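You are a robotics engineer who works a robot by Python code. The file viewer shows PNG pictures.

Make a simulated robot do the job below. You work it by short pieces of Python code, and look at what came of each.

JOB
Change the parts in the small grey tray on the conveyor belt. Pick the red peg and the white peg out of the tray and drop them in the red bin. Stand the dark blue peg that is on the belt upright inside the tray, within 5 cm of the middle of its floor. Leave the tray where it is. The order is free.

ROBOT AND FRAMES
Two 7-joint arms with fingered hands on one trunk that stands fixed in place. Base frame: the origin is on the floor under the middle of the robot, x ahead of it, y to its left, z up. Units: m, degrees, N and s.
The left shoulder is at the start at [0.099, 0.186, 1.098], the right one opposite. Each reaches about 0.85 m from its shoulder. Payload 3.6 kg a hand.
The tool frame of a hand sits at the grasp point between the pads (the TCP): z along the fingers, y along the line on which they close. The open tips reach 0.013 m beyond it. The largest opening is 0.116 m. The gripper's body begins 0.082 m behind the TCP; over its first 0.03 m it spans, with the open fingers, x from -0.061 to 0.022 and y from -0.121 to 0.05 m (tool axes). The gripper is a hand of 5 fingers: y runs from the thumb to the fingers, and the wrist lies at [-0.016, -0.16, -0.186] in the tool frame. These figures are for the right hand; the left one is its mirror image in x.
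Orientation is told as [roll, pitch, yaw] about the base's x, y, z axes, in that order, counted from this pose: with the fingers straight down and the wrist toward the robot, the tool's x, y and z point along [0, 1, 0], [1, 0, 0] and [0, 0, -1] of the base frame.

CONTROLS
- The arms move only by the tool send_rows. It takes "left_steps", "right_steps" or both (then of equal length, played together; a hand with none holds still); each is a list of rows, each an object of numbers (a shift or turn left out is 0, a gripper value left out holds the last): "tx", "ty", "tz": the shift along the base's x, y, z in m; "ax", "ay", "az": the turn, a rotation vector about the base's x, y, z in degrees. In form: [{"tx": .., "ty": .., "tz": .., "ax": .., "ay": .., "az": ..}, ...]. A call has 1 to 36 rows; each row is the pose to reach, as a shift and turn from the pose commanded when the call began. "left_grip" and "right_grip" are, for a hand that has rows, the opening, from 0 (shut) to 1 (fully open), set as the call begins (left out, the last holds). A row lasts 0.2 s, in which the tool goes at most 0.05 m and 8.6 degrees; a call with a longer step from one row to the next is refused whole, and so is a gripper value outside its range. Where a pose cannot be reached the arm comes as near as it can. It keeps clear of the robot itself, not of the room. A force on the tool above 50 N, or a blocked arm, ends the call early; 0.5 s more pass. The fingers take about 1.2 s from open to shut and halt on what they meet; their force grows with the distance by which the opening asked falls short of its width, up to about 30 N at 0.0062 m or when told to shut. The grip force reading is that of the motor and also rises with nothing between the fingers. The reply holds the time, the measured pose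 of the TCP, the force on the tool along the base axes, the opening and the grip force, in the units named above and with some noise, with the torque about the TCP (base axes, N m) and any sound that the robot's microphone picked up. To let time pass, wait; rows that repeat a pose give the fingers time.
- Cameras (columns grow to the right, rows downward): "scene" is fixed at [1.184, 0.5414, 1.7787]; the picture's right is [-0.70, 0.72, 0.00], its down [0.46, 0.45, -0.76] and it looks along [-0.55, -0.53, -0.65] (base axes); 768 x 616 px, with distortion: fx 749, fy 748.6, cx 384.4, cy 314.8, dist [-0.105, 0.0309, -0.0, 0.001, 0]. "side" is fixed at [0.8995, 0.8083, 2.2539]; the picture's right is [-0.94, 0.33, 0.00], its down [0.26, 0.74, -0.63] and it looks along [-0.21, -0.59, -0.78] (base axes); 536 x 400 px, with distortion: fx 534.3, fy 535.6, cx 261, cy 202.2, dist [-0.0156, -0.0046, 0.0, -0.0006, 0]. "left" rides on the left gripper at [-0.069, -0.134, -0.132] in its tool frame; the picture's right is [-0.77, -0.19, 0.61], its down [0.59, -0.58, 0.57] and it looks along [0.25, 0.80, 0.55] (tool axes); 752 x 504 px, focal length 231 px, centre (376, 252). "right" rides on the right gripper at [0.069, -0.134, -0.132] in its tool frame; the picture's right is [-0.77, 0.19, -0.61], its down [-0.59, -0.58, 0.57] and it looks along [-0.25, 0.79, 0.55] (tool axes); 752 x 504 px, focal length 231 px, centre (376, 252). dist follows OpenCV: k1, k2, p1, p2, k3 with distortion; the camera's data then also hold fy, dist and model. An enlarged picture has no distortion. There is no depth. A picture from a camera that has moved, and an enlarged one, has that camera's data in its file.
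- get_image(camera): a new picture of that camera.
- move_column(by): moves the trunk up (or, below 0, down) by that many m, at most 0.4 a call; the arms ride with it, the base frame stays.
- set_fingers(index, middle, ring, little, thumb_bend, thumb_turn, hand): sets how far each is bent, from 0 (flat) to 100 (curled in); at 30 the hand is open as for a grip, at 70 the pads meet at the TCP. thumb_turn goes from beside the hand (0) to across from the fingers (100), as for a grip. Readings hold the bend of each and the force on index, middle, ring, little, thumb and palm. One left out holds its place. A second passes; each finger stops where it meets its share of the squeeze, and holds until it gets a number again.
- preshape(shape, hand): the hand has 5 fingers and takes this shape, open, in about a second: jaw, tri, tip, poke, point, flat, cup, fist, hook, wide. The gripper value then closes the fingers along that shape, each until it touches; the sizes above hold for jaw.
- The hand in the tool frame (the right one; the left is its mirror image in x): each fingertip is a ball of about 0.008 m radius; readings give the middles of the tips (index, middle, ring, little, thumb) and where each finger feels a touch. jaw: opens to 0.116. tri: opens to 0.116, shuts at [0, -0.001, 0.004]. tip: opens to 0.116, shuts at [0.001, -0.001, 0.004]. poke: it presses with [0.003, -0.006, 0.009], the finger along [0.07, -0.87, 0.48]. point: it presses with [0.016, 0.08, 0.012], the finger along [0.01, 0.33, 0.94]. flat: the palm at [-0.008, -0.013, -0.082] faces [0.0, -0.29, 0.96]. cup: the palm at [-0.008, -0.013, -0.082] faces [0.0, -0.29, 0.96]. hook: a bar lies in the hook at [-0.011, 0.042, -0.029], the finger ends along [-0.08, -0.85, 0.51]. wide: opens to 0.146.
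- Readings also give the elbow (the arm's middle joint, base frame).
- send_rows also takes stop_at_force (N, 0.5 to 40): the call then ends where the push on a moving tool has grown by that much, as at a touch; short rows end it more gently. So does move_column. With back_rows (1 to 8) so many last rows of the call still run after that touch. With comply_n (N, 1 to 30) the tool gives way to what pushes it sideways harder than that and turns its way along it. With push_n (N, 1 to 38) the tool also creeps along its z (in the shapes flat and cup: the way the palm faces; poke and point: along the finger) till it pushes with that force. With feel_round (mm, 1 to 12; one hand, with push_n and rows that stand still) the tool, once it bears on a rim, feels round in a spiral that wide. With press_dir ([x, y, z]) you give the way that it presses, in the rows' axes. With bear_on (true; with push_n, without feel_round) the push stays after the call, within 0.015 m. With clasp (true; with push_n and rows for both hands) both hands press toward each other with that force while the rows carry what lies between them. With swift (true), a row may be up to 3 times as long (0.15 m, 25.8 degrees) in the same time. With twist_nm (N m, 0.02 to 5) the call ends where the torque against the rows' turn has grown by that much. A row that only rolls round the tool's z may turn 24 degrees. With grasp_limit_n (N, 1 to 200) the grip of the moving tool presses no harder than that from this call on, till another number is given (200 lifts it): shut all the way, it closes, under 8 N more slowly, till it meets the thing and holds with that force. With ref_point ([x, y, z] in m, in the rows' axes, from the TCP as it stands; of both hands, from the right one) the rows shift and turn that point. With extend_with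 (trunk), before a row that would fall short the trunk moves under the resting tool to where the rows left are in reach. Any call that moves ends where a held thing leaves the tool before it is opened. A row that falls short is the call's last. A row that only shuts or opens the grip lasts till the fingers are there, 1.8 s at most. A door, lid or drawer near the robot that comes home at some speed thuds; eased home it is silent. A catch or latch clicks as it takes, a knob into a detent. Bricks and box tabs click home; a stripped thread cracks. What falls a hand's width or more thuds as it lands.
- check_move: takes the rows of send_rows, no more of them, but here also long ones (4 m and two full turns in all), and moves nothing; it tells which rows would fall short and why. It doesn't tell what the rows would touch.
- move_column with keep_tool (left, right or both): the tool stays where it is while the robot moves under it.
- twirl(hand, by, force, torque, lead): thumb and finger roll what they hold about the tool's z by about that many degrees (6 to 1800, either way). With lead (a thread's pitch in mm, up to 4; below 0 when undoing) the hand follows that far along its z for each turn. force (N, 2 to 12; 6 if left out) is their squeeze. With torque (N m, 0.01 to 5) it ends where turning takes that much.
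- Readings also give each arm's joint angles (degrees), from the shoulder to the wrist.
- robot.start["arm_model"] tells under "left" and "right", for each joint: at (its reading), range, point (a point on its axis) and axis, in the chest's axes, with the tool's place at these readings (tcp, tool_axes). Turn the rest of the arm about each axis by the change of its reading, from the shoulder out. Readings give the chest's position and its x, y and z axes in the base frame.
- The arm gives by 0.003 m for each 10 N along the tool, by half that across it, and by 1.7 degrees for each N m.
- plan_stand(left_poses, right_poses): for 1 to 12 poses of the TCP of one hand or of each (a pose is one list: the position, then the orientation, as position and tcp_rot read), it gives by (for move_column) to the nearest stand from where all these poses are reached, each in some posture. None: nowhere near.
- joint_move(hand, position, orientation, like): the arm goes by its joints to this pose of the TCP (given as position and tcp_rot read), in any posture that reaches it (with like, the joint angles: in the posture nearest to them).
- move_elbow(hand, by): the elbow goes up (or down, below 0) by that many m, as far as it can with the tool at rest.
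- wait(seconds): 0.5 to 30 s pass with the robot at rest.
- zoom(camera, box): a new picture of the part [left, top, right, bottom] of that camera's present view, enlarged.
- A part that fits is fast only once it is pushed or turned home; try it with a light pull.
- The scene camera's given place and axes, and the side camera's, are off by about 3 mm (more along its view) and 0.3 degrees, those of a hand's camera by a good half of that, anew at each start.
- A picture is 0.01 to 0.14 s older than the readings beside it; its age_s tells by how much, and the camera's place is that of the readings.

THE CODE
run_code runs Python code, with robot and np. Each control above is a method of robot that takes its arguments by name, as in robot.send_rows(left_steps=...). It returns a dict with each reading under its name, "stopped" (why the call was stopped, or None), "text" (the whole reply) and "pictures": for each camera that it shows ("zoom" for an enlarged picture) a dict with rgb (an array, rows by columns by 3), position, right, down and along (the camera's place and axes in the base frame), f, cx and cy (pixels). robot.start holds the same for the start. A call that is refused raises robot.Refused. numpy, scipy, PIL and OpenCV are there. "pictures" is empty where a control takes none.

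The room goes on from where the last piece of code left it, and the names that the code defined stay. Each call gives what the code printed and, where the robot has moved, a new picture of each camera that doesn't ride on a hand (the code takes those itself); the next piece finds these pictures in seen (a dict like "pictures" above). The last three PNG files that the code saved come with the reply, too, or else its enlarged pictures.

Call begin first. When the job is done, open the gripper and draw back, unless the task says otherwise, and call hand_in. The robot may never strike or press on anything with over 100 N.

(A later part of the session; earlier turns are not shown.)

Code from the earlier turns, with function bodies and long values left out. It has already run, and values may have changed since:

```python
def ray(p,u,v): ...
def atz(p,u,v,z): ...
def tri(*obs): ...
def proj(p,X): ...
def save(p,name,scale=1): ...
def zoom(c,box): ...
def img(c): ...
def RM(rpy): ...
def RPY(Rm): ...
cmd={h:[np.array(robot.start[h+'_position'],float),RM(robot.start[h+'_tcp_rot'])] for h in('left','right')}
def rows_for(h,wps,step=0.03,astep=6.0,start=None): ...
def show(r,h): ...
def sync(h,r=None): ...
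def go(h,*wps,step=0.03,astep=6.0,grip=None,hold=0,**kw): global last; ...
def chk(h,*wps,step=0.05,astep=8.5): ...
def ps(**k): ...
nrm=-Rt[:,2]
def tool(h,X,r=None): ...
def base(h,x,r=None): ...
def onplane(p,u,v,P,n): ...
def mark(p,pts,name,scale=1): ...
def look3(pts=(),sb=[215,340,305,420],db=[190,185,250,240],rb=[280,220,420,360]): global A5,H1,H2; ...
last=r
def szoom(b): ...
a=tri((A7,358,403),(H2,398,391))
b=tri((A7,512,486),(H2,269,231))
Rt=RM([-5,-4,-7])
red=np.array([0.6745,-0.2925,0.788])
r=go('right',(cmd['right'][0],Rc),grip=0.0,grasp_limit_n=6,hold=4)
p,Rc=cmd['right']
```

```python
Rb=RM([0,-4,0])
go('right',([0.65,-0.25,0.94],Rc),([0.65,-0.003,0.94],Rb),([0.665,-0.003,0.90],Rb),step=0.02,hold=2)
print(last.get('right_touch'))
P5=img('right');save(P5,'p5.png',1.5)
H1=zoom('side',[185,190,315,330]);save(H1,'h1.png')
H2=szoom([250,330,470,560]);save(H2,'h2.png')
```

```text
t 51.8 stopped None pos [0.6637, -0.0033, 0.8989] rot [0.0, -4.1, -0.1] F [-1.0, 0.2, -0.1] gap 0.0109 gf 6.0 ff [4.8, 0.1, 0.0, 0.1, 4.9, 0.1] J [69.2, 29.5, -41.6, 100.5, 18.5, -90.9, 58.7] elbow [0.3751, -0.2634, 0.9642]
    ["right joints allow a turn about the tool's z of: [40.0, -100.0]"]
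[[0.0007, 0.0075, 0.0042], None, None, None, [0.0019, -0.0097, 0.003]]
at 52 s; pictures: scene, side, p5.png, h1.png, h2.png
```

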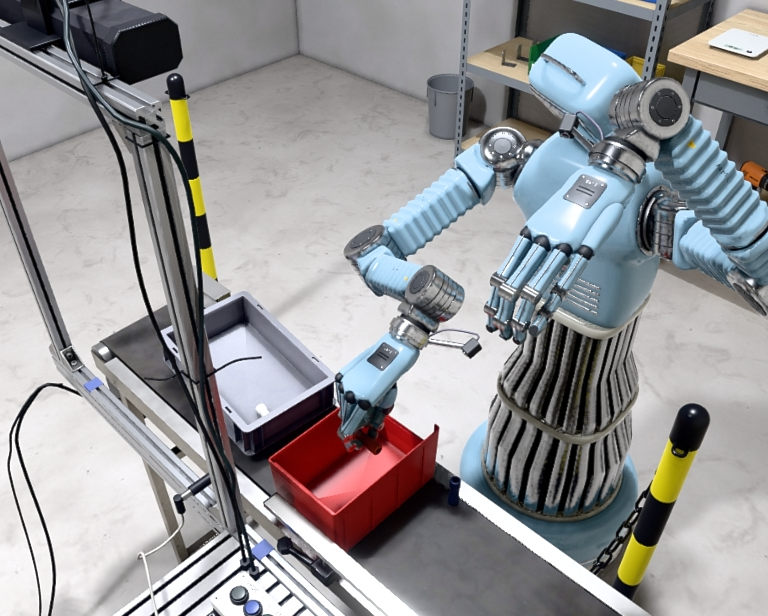

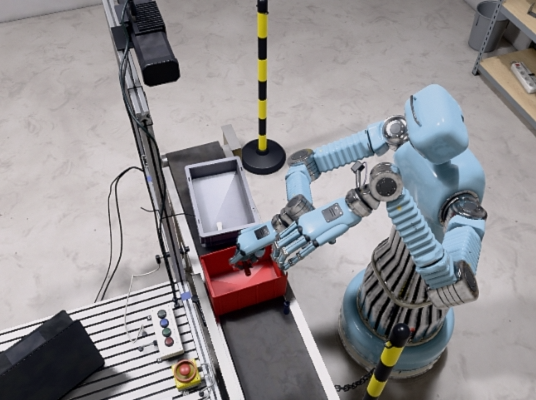

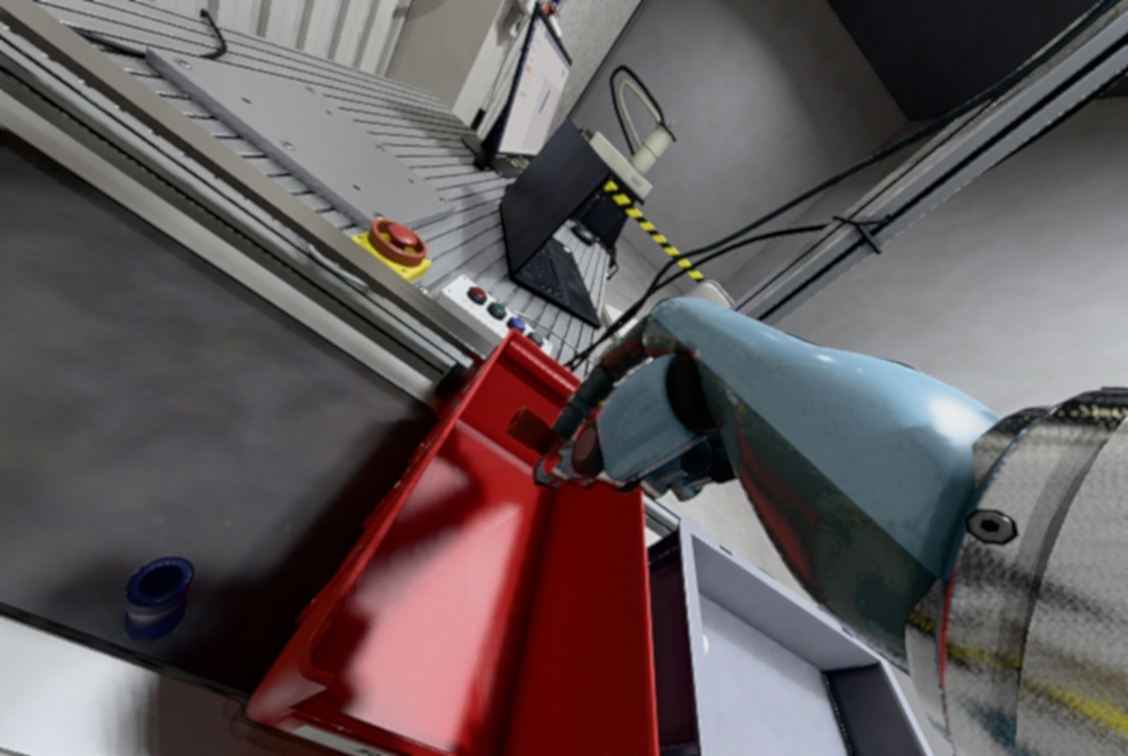

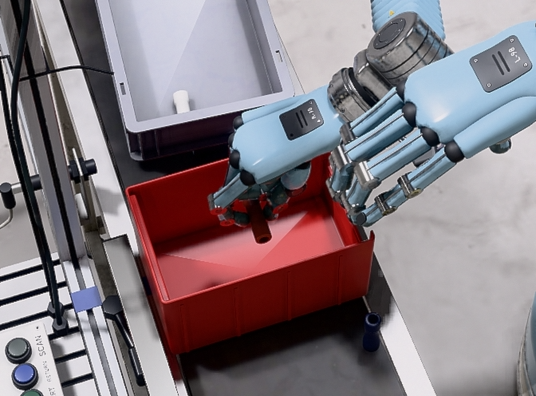

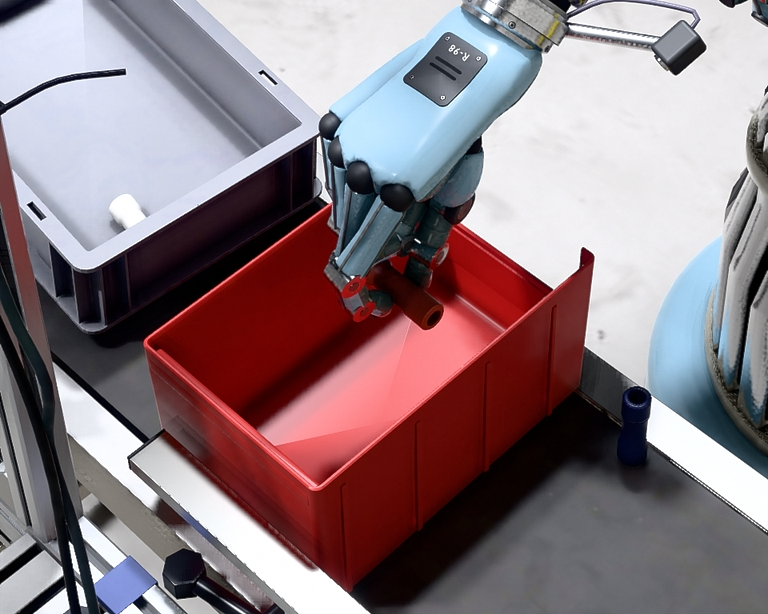

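```python
B1=zoom('right',[60,350,160,450]);save(B1,'b1.png')
r=go('right',([0.672,-0.004,0.805],Rb),step=0.012,hold=1,stop_at_force=3)
print(last.get('right_touch'))
if not r['stopped']:
    r=go('right',(cmd['right'][0],Rb),grip=0.35,hold=4)
    r=go('right',([0.668,-0.004,0.94],Rb),step=0.02,hold=1)
H2=szoom([250,330,470,560]);save(H2,'h2.png')
P5=img('right');save(P5,'p5.png',1.5)
```

```text
t 56.1 stopped None pos [0.6713, -0.0052, 0.8041] rot [0.0, -4.1, -0.1] F [-0.5, 0.4, 0.4] gap 0.0109 gf 6.1 ff [4.9, 0.0, 0.1, 0.0, 4.8, 0.1] J [60.7, 27.3, -46.1, 94.5, 10.1, -79.6, 61.1] elbow [0.3473, -0.2646, 0.9163]
    ["right joints allow a turn about the tool's z of: [70.0, -50.0]"]
[[0.0008, 0.0066, 0.0035], None, None, None, [0.002, -0.0097, 0.0033]]
RESYNC err 0.0041545156155682016
t 58.5 stopped None pos [0.6689, -0.0061, 0.8032] rot [0.0, -4.1, -0.1] F [-0.5, -0.3, -0.1] gap 0.0414 gf 0.0 ff [0.0, 0.0, 0.0, 0.0, 0.0, 0.0] J [60.6, 27.4, -46.1, 94.7, 10.2, -79.6, 61.1] elbow [0.3473, -0.2646, 0.9163]
    ["right joints allow a turn about the tool's z of: [70.0, -50.0]"]
t 60.3 stopped None pos [0.669, -0.0035, 0.9437] rot [0.0, -4.1, -0.1] F [-0.2, -0.3, -0.6] gap 0.0414 gf 0.1 ff [0.0, 0.0, 0.0, 0.0, 0.0, 0.0] J [74.0, 29.4, -38.9, 98.7, 22.0, -93.7, 56.4] elbow [0.3859, -0.2537, 0.9873]
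    ["right joints allow a turn about the tool's z of: [70.0, -90.0]"]
at 60 s; pictures: scene, side, b1.png, h2.png, p5.png
```

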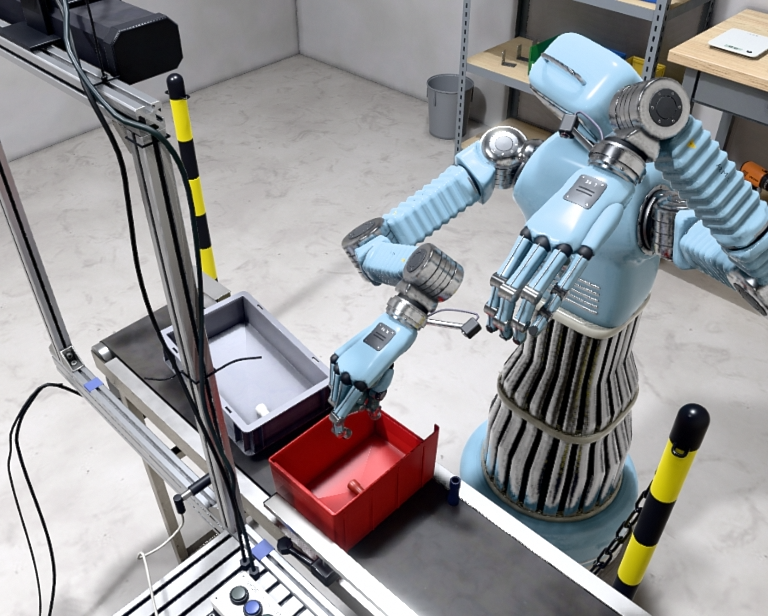

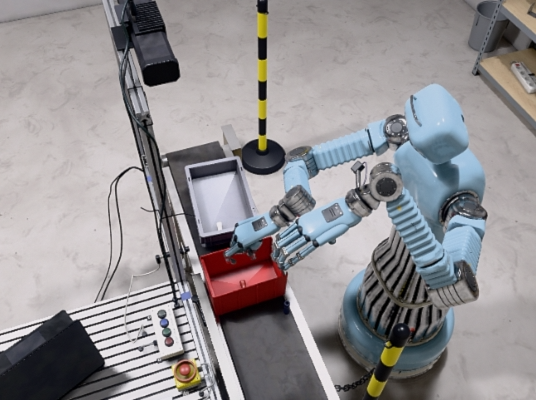

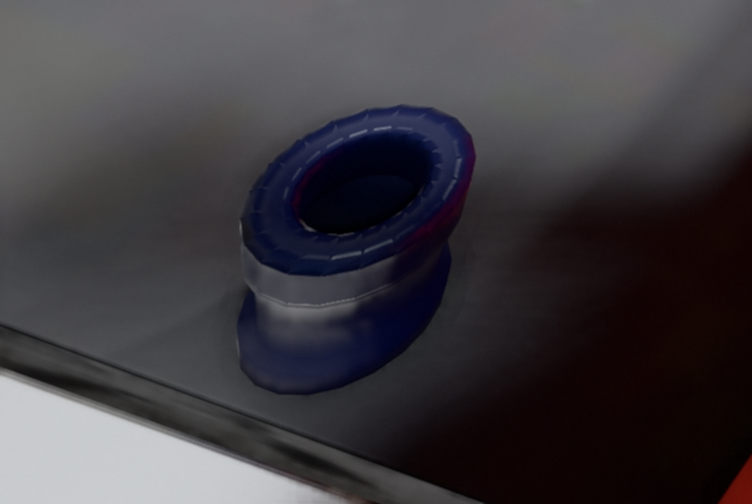

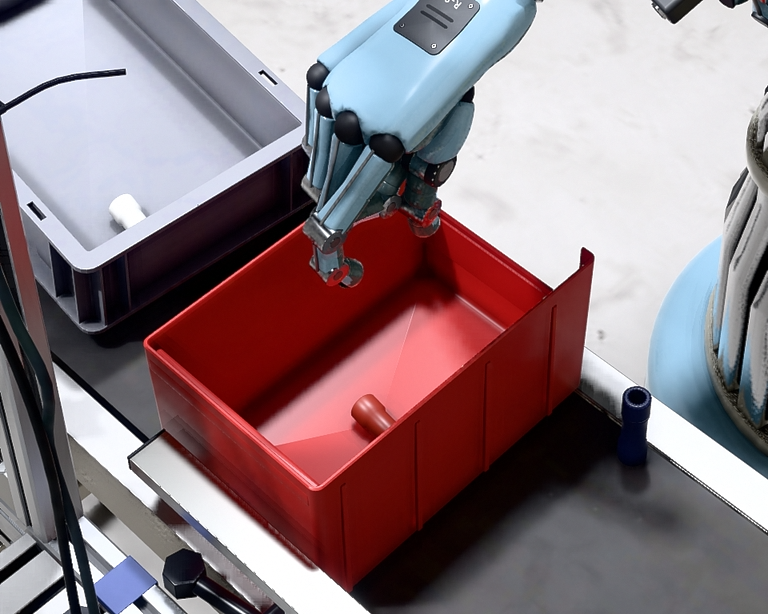

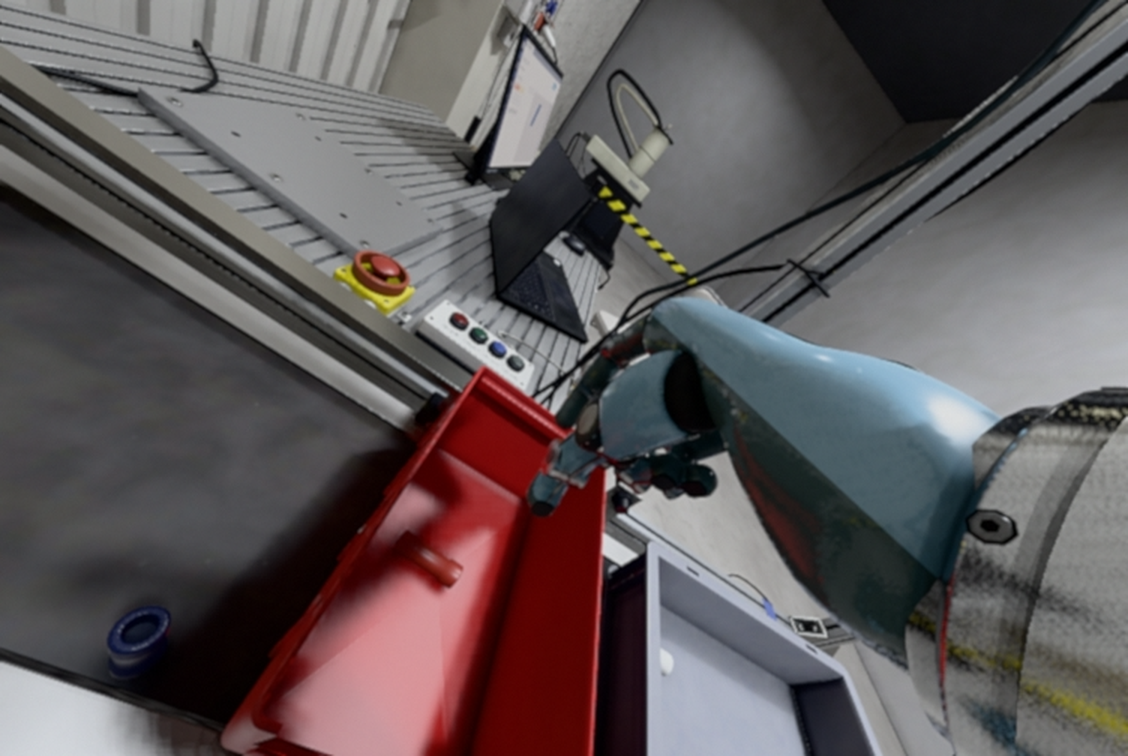

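```python
sync('right');Rt=RM([-5,-4,-6])
go('right',([0.66,-0.23,0.945],Rt),([0.670,-0.245,0.87],Rt),step=0.025,hold=2,grip=0.33)
A7=zoom('right',[250,240,420,370]);save(A7,'a7.png')
H2=szoom([215,360,305,440]);save(H2,'h2.png')
P5=img('right');save(P5,'p5.png',1.5)
```

```text
RESYNC err 0.004437341546466692
t 63.8 stopped None pos [0.6736, -0.2438, 0.8677] rot [-5.1, -3.9, -5.8] F [-0.5, 0.2, -0.4] gap 0.0403 gf 0.1 ff [0.0, 0.1, 0.0, 0.0, 0.0, 0.1] J [50.3, 54.1, -27.2, 104.6, 26.9, -76.8, 46.2] elbow [0.2857, -0.4029, 0.96]
    ["right joints allow a turn about the tool's z of: [90.0, -90.0]"]
at 64 s; pictures: scene, side, a7.png, h2.png, p5.png
```

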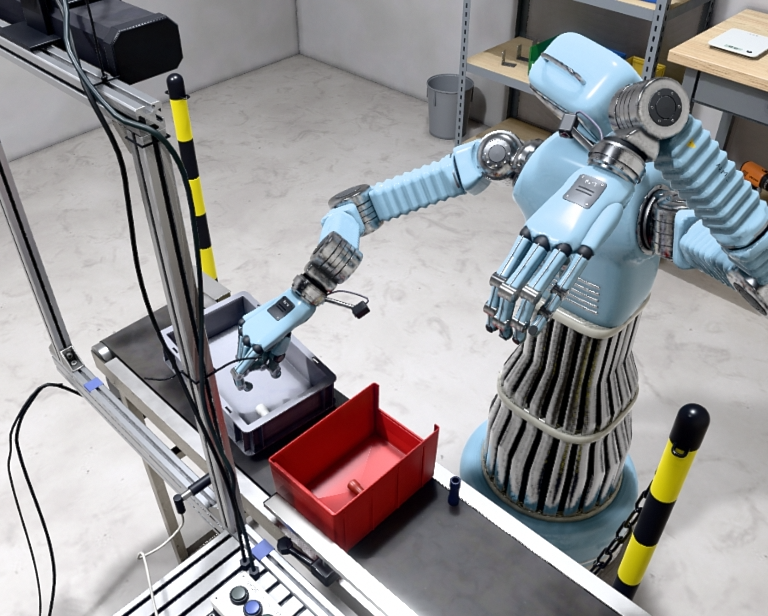

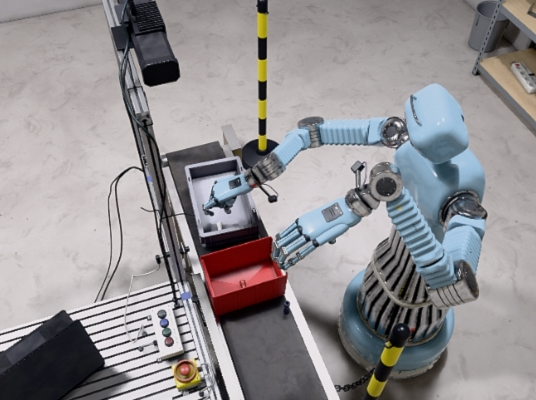

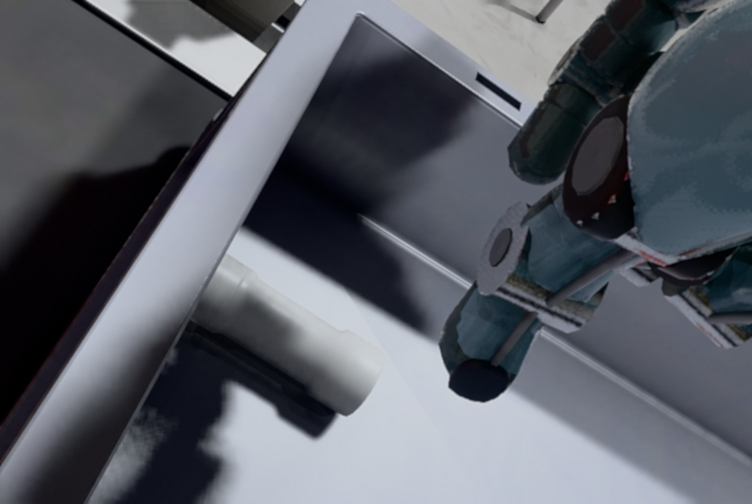

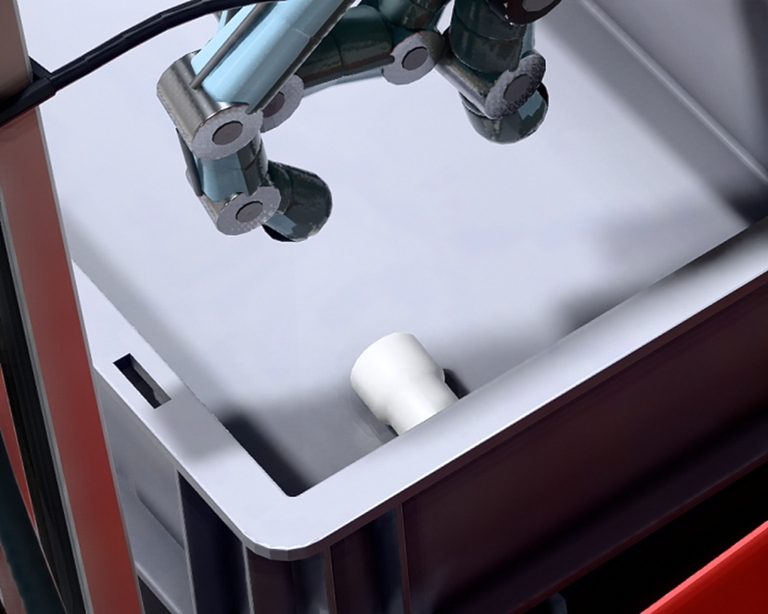

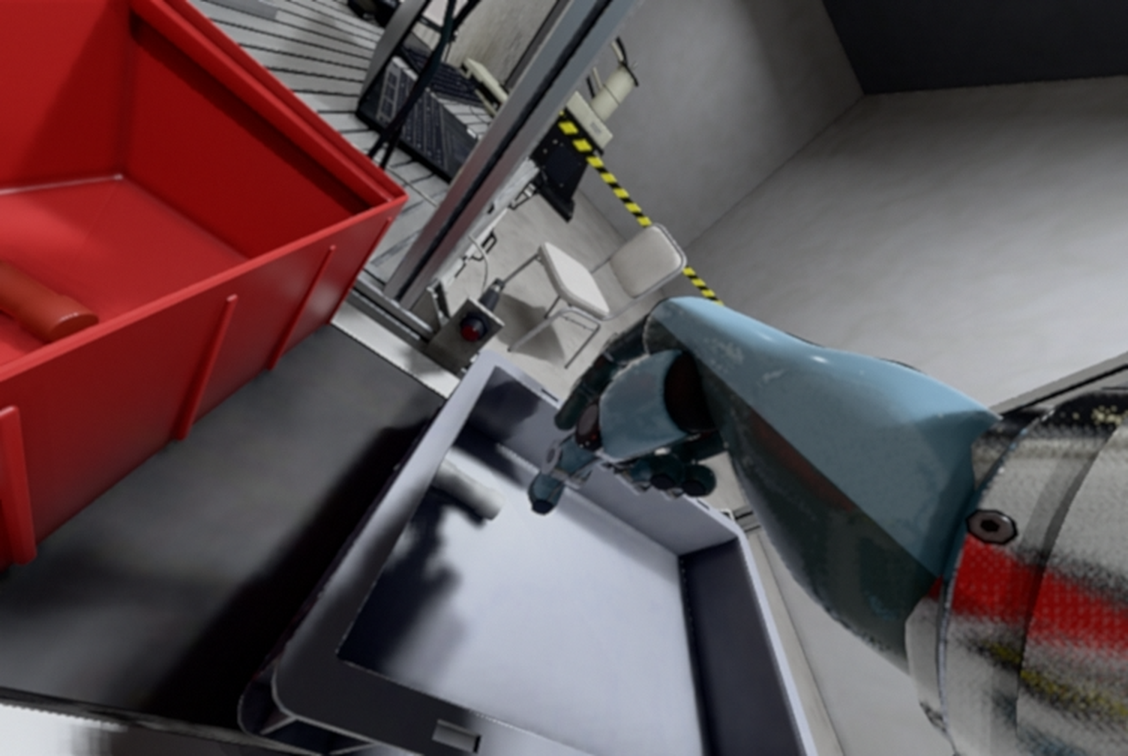

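```python
nrm=np.array([0.006,0.087,0.996]);nrm/=np.linalg.norm(nrm)
fp=np.array([0.646,-0.289,0.779])+nrm*0.01
w1=onplane(A7,366,383,fp,nrm);w2=onplane(A7,228,305,fp,nrm);print(w1,w2,tri((A7,366,383),(H2,385,360)),tri((A7,359,13),(H2,291,497)))
ax=(w2-w1)/np.linalg.norm(w2-w1);print(np.degrees(np.arctan2(-ax[0],ax[1])))
white=w1+ax*0.025;print(white)
sync('right')
go('right',(white+nrm*0.05+[-0.002,0,0],Rt),(white+nrm*0.028+[-0.002,0,0],Rt),step=0.008,hold=2,stop_at_force=2.5,grip=0.31)
print(last.get('right_touch'))
look3([w1,w2],sb=[215,350,315,440])
```

```text
[ 0.6768 -0.2617  0.7865] [ 0.6799 -0.2187  0.7827] (array([ 0.6751, -0.2601,  0.7887]), [0.0003, 0.0003]) (array([ 0.7406, -0.2027,  0.8381]), [0.0001, 0.0001])
-4.082090721094326
[ 0.6786 -0.2369  0.7843]
t 66.6 stopped None pos [0.6771, -0.2338, 0.8115] rot [-5.0, -3.8, -5.9] F [-0.2, 0.4, 0.8] gap 0.0359 gf 0.0 ff [0.0, 0.1, 0.0, 0.1, 0.0, 0.1] J [46.5, 49.9, -30.2, 101.0, 20.2, -71.4, 48.1] elbow [0.2786, -0.3894, 0.9339]
    ["right joints allow a turn about the tool's z of: [90.0, -80.0]"]
None
at 67 s; pictures: scene, side, a5.png, h1.png, h2.png
```

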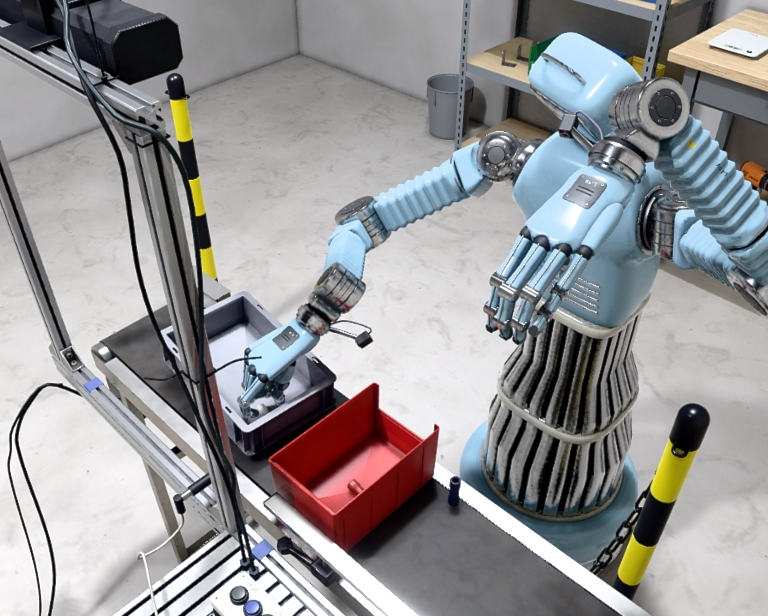

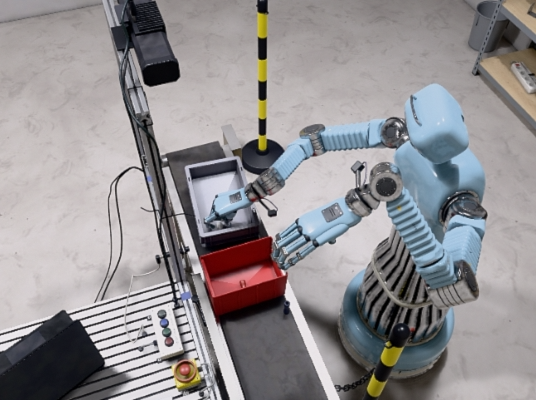

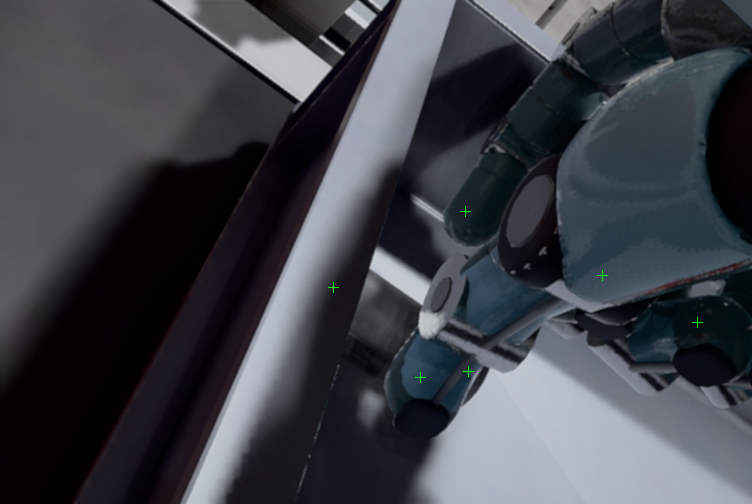

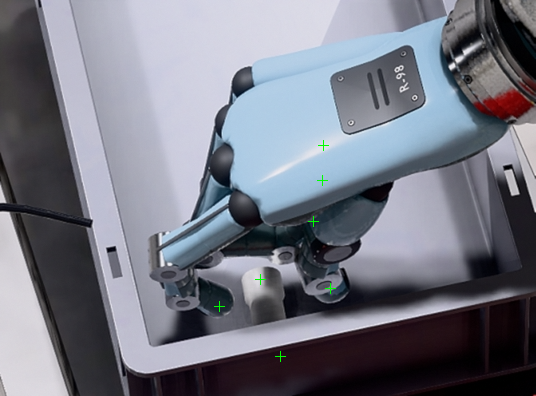

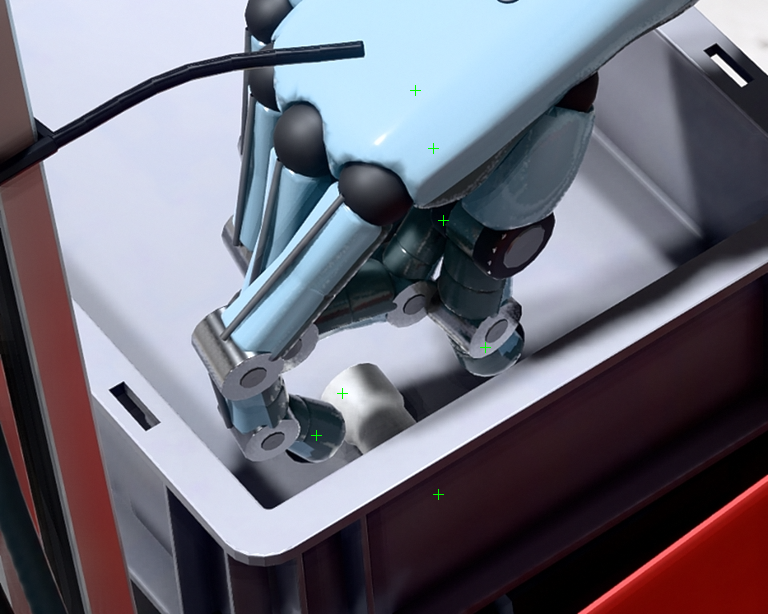

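```python
sync('right')
white=np.array([0.6775,-0.2365,0.7843])
go('right',(white+nrm*0.014,Rt),step=0.005,hold=1,stop_at_force=2.5)
print(last.get('right_touch'))
if not last['stopped']:
    sync('right')
    go('right',(white+nrm*0.005,Rt),step=0.002,hold=1,stop_at_force=2)
    print(last.get('right_touch'))
look3([w1,w2],sb=[215,350,315,440])
```

```text
t 67.9 stopped None pos [0.6767, -0.2352, 0.7991] rot [-4.8, -4.2, -6.3] F [0.6, -0.9, 0.6] gap 0.0359 gf 0.1 ff [0.1, 0.0, 0.0, 0.0, 0.0, 0.0] J [45.2, 49.1, -30.4, 100.5, 18.4, -70.0, 49.1] elbow [0.2728, -0.3903, 0.9254]
    ["right joints allow a turn about the tool's z of: [90.0, -80.0]"]
None
t 69.3 stopped None pos [0.6782, -0.2364, 0.7893] rot [-5.0, -3.8, -5.9] F [0.1, -0.4, -0.2] gap 0.0359 gf 0.0 ff [0.1, 0.1, 0.0, 0.0, 0.1, 0.0] J [44.9, 48.8, -30.9, 99.2, 18.2, -68.7, 48.5] elbow [0.2725, -0.3877, 0.9215]
    ["right joints allow a turn about the tool's z of: [80.0, -80.0]"]
None
at 69 s; pictures: scene, side, a5.png, h1.png, h2.png
```

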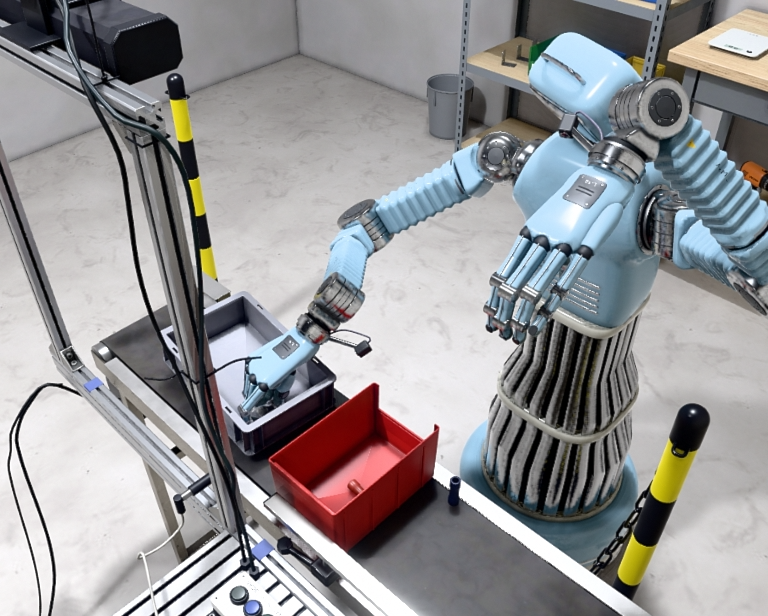

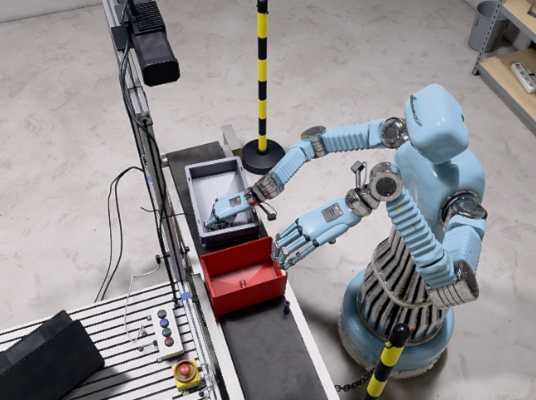

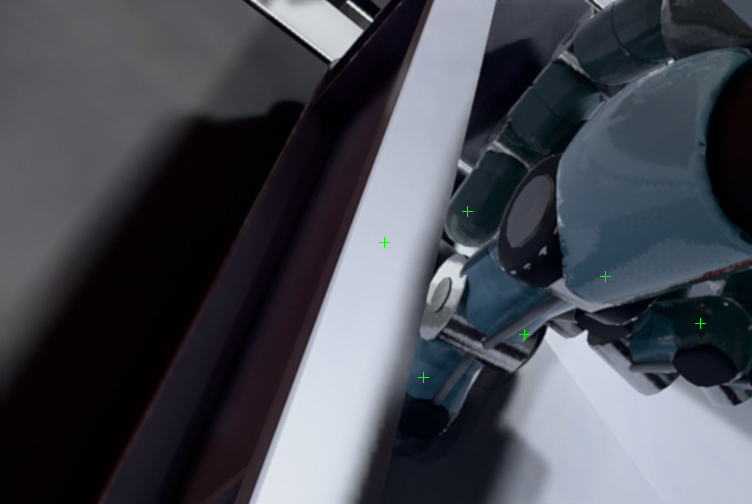

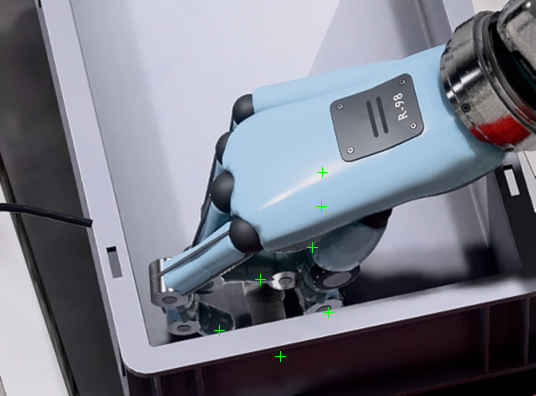

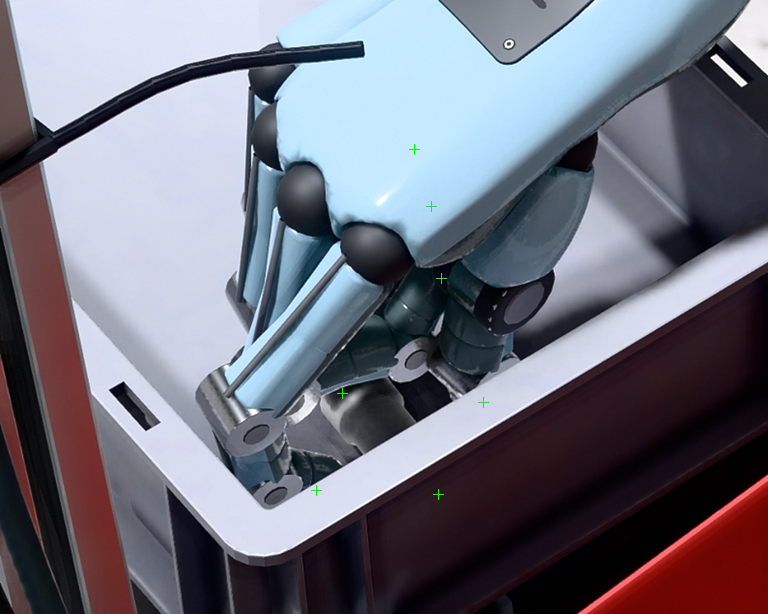

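```python
p,Rc=cmd['right']
r=go('right',(p,Rc),grip=0.0,grasp_limit_n=6,hold=4)
print(r.get('right_touch'),r['right_fingertips'])
if r['right_finger_gap']>0.008 and r['right_finger_force']>4:
    p,Rc=cmd['right']
    go('right',(p+nrm*0.005+[-0.001,-0.004,0],Rc),(p+nrm*0.03+[-0.008,-0.02,0],Rc),step=0.005,hold=1)
    print(last.get('right_touch'))
    if last['right_finger_gap']>0.008 and not last['stopped']:
        go('right',([0.655,-0.26,0.935],Rc),step=0.012,hold=1)
        print(last.get('right_touch'))
look3([],sb=[180,260,340,440],db=[185,140,275,240],rb=[260,200,440,380])
```

```text
t 71.6 stopped None pos [0.6777, -0.236, 0.7895] rot [-5.0, -3.8, -5.9] F [-0.9, -1.0, 1.8] gap 0.0101 gf 7.0 ff [6.6, 0.0, 0.0, 0.1, 7.3, 0.1] J [44.9, 48.8, -30.9, 99.4, 18.1, -68.8, 48.5] elbow [0.2725, -0.3877, 0.9215]
    ["right joints allow a turn about the tool's z of: [80.0, -80.0]"]
[[0.001, 0.0075, 0.004], None, None, None, [0.002, -0.0107, 0.0058]] [[0.0016, 0.0123, 0.0051], [-0.0098, -0.0248, -0.0421], [-0.0249, -0.0284, -0.0609], [-0.0367, -0.03, -0.0688], [0.0014, -0.0163, 0.0047]]
t 73.6 stopped None pos [0.6691, -0.2544, 0.8186] rot [-5.0, -3.8, -5.9] F [-0.7, 0.0, -0.7] gap 0.01 gf 6.4 ff [6.3, 0.1, 0.0, 0.0, 6.3, 0.0] J [45.0, 53.4, -28.9, 103.2, 22.7, -70.7, 47.9] elbow [0.2695, -0.4033, 0.9419]
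    ["right joints allow a turn about the tool's z of: [90.0, -80.0]"]
[[0.001, 0.0056, 0.0037], None, None, None, [0.003, -0.0097, 0.0051]]
t 76.0 stopped None pos [0.6545, -0.2602, 0.9334] rot [-5.0, -3.8, -5.9] F [-0.1, 0.4, -0.9] gap 0.01 gf 5.7 ff [6.2, 0.0, 0.0, 0.0, 6.2, 0.0] J [53.8, 60.0, -22.8, 109.3, 35.4, -83.1, 44.7] elbow [0.2855, -0.4206, 0.9958]
    ["right joints allow a turn about the tool's z of: [40.0, -90.0]"]
[[0.0011, 0.005, 0.004], None, None, None, [0.0026, -0.0098, 0.0037]]
at 76 s; pictures: scene, side, a5.png, h1.png, h2.png
```

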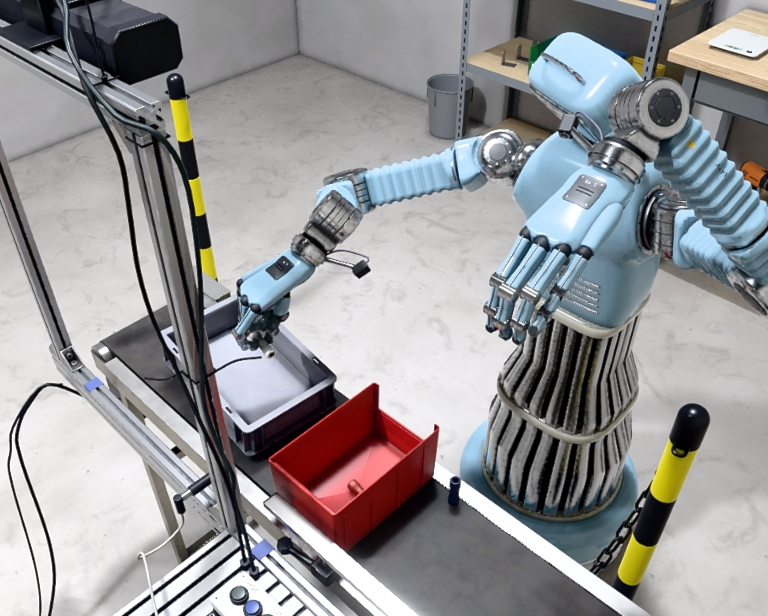

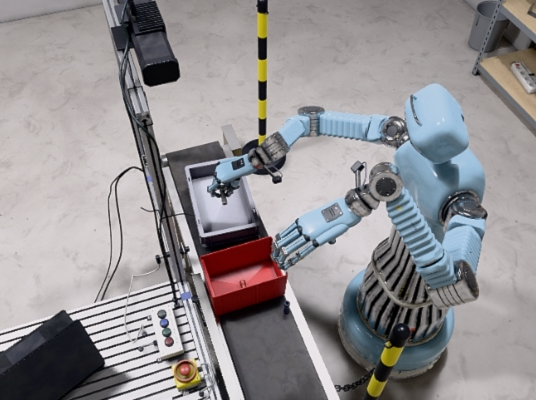

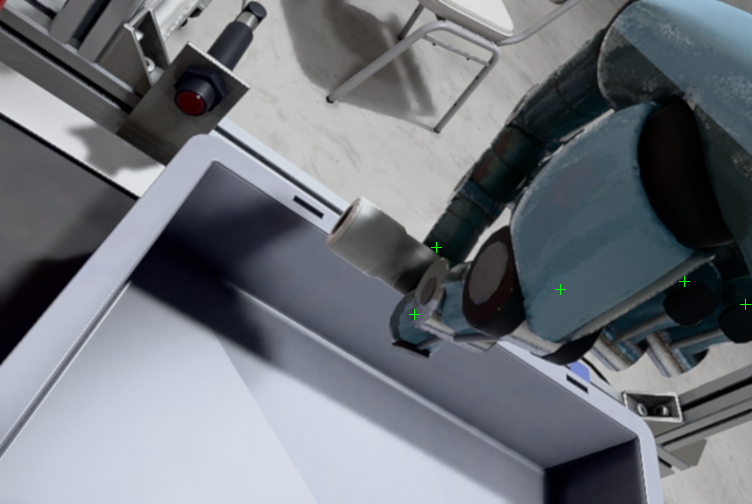

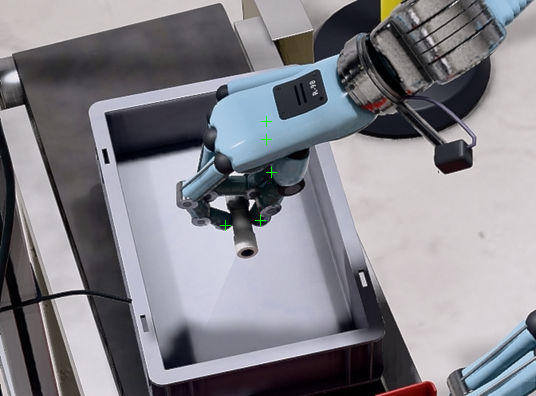

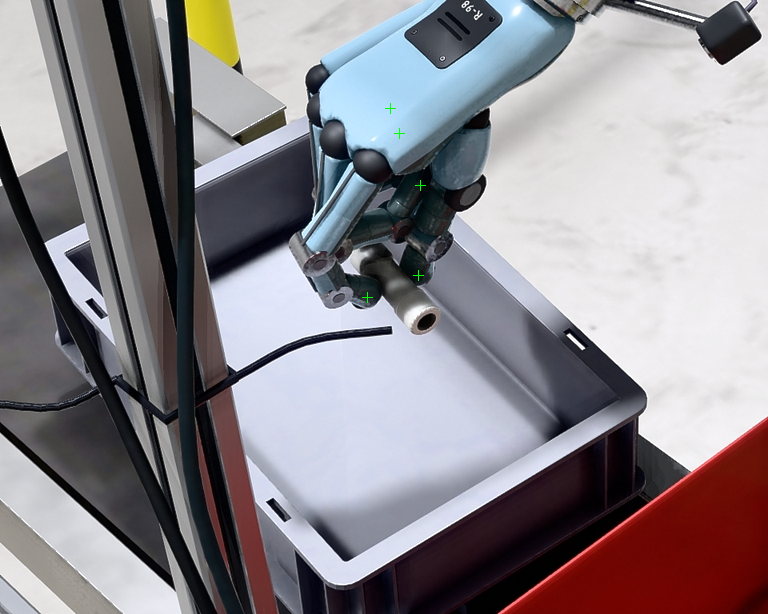

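```python
sync('right')
r=go('right',([0.65,-0.22,0.942],Rc),([0.65,-0.005,0.942],Rb),([0.685,-0.006,0.90],Rb),step=0.02,hold=2)
if not r['stopped'] and r['right_finger_gap']>0.008:
    r=go('right',([0.697,-0.005,0.805],Rb),step=0.012,hold=1,stop_at_force=3)
    print(last.get('right_touch'))
    if not r['stopped']:
        r=go('right',(cmd['right'][0],Rb),grip=0.3,hold=4)
        r=go('right',([0.685,-0.005,0.86],Rb),([0.65,-0.005,0.945],Rb),step=0.02,hold=1)
H2=szoom([250,330,470,560]);save(H2,'h2.png')
P5=img('right');save(P5,'p5.png',1.5)
```

```text
t 79.9 stopped None pos [0.6816, -0.0068, 0.899] rot [-0.1, -3.9, 0.1] F [0.2, 1.0, -0.5] gap 0.01 gf 5.7 ff [6.2, 0.0, 0.0, 0.0, 6.1, 0.1] J [70.7, 29.7, -41.8, 95.8, 19.8, -87.5, 57.5] elbow [0.3783, -0.2612, 0.9716]
    ["right joints allow a turn about the tool's z of: [70.0, -90.0]"]
t 84.2 stopped None pos [0.6971, -0.004, 0.8076] rot [-0.2, -3.9, 0.0] F [0.2, -0.1, -0.9] gap 0.01 gf 6.0 ff [6.1, 0.0, 0.0, 0.0, 6.2, 0.0] J [64.2, 26.8, -46.8, 88.2, 12.5, -76.1, 60.4] elbow [0.3593, -0.2538, 0.9298]
    ["right joints allow a turn about the tool's z of: [60.0, -50.0]"]
[[0.0016, 0.0066, 0.0039], None, None, None, [0.0017, -0.0099, 0.0042]]
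t 86.8 stopped None pos [0.697, -0.0038, 0.808] rot [-0.1, -3.9, 0.0] F [0.5, 0.1, -0.1] gap 0.0385 gf 0.2 ff [0.0, 0.0, 0.0, 0.1, 0.0, 0.1] J [64.2, 26.8, -46.7, 88.2, 12.5, -76.1, 60.4] elbow [0.3593, -0.2538, 0.9298]
    ["right joints allow a turn about the tool's z of: [60.0, -50.0]"]
t 88.8 stopped None pos [0.6498, -0.0048, 0.9449] rot [-0.1, -3.9, 0.0] F [-1.1, -0.1, -0.1] gap 0.0385 gf 0.0 ff [0.0, 0.0, 0.0, 0.1, 0.0, 0.0] J [73.1, 30.5, -38.8, 103.8, 22.4, -97.2, 57.9] elbow [0.3809, -0.2588, 0.9883]
    ["right joints allow a turn about the tool's z of: [80.0, -100.0]"]
at 89 s; pictures: scene, side, h2.png, p5.png
```

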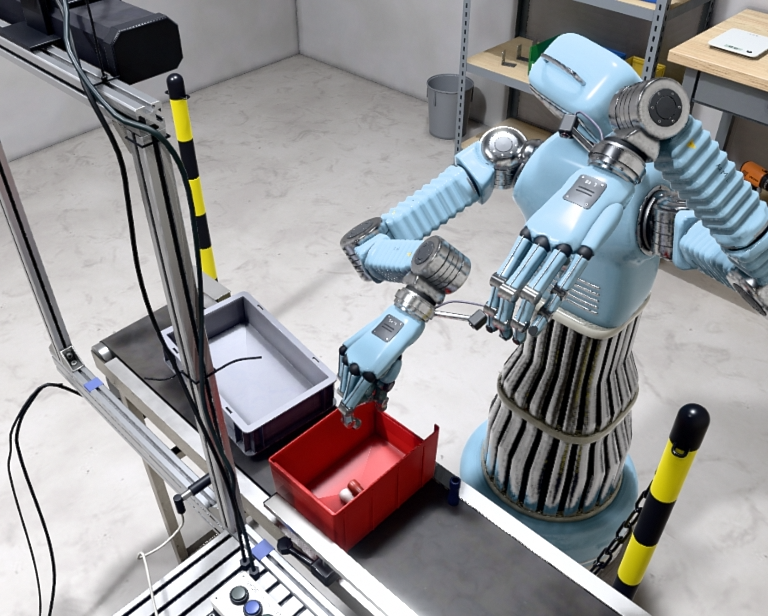

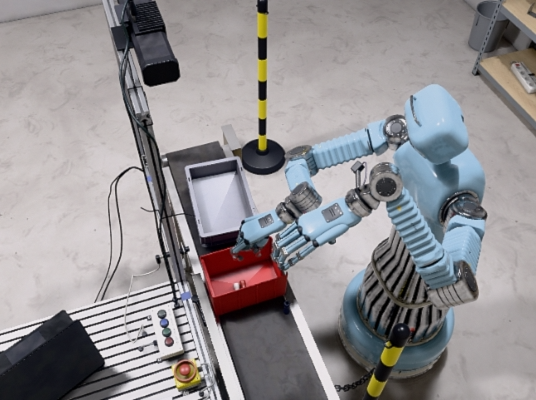

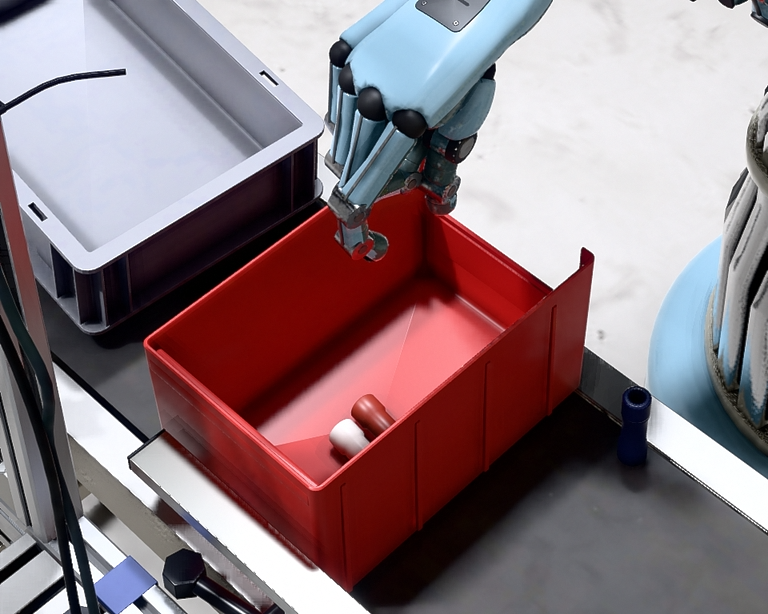

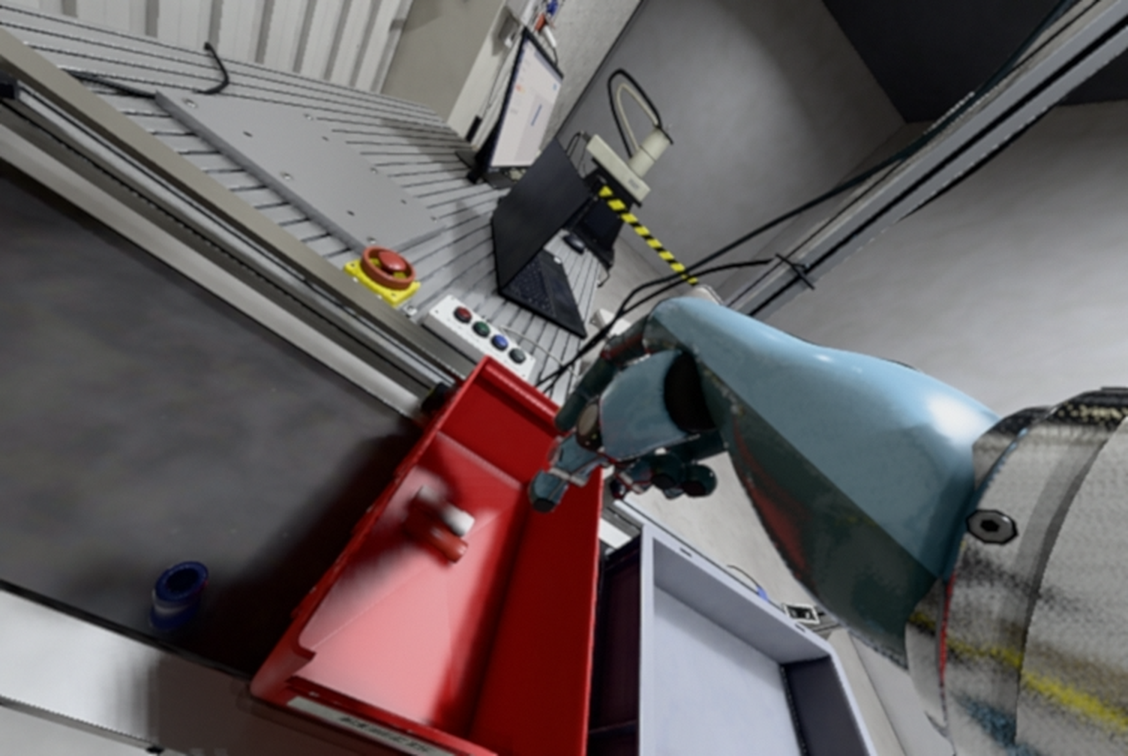

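```python
B2=zoom('right',[75,350,165,440]);save(B2,'b2.png')
B3=szoom([420,460,490,520]);save(B3,'b3.png')
sync('left')
chk('left',([0.53,0.34,1.28],[0,0,0]))
go('left',([0.53,0.34,1.28],[0,0,0]))
for rpy in ([-10,0,0],[-10,0,15],[-8,0,25],[-12,0,10]):
    print(rpy);chk('right',([0.573,0.125,0.93],rpy),([0.573,0.109,0.803],rpy))
```

```text
every row is in reach
left fingertips at the last pose, as now bent (base frame): [[0.594, 0.331, 1.277], [0.594, 0.35, 1.277], [0.594, 0.368, 1.282], [0.594, 0.384, 1.302], [0.461, 0.34, 1.277]]
t 90.5 stopped None pos [0.5285, 0.3401, 1.28] rot [-0.1, 0.2, 0.0] F [0.3, 0.6, 0.2] gap 0.1157 gf 0.1 ff [0.0, 0.0, 0.1, 0.0, 0.0, 0.1] J [107.9, 85.8, -32.4, 84.0, 82.7, -104.4, 23.0] elbow [0.2384, 0.4383, 1.2207]
    ["left joints allow a turn about the tool's z of: [60.0, -90.0]"]
[-10, 0, 0]
every row is in reach
right fingertips at the last pose, as now bent (base frame): [[0.599, 0.108, 0.799], [0.554, 0.106, 0.846], [0.546, 0.093, 0.859], [0.544, 0.083, 0.869], [0.546, 0.109, 0.799]]
[-10, 0, 15]
every row is in reach
right fingertips at the last pose, as now bent (base frame): [[0.598, 0.115, 0.799], [0.555, 0.101, 0.846], [0.55, 0.087, 0.859], [0.551, 0.076, 0.869], [0.547, 0.102, 0.799]]
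[-8, 0, 25]
every row is in reach
right fingertips at the last pose, as now bent (base frame): [[0.597, 0.119, 0.799], [0.557, 0.097, 0.846], [0.555, 0.081, 0.859], [0.558, 0.071, 0.869], [0.548, 0.098, 0.799]]
[-12, 0, 10]
every row is in reach
right fingertips at the last pose, as now bent (base frame): [[0.599, 0.112, 0.799], [0.554, 0.104, 0.846], [0.548, 0.091, 0.86], [0.548, 0.08, 0.87], [0.546, 0.104, 0.799]]
at 90 s; pictures: scene, side, b2.png, b3.png
```

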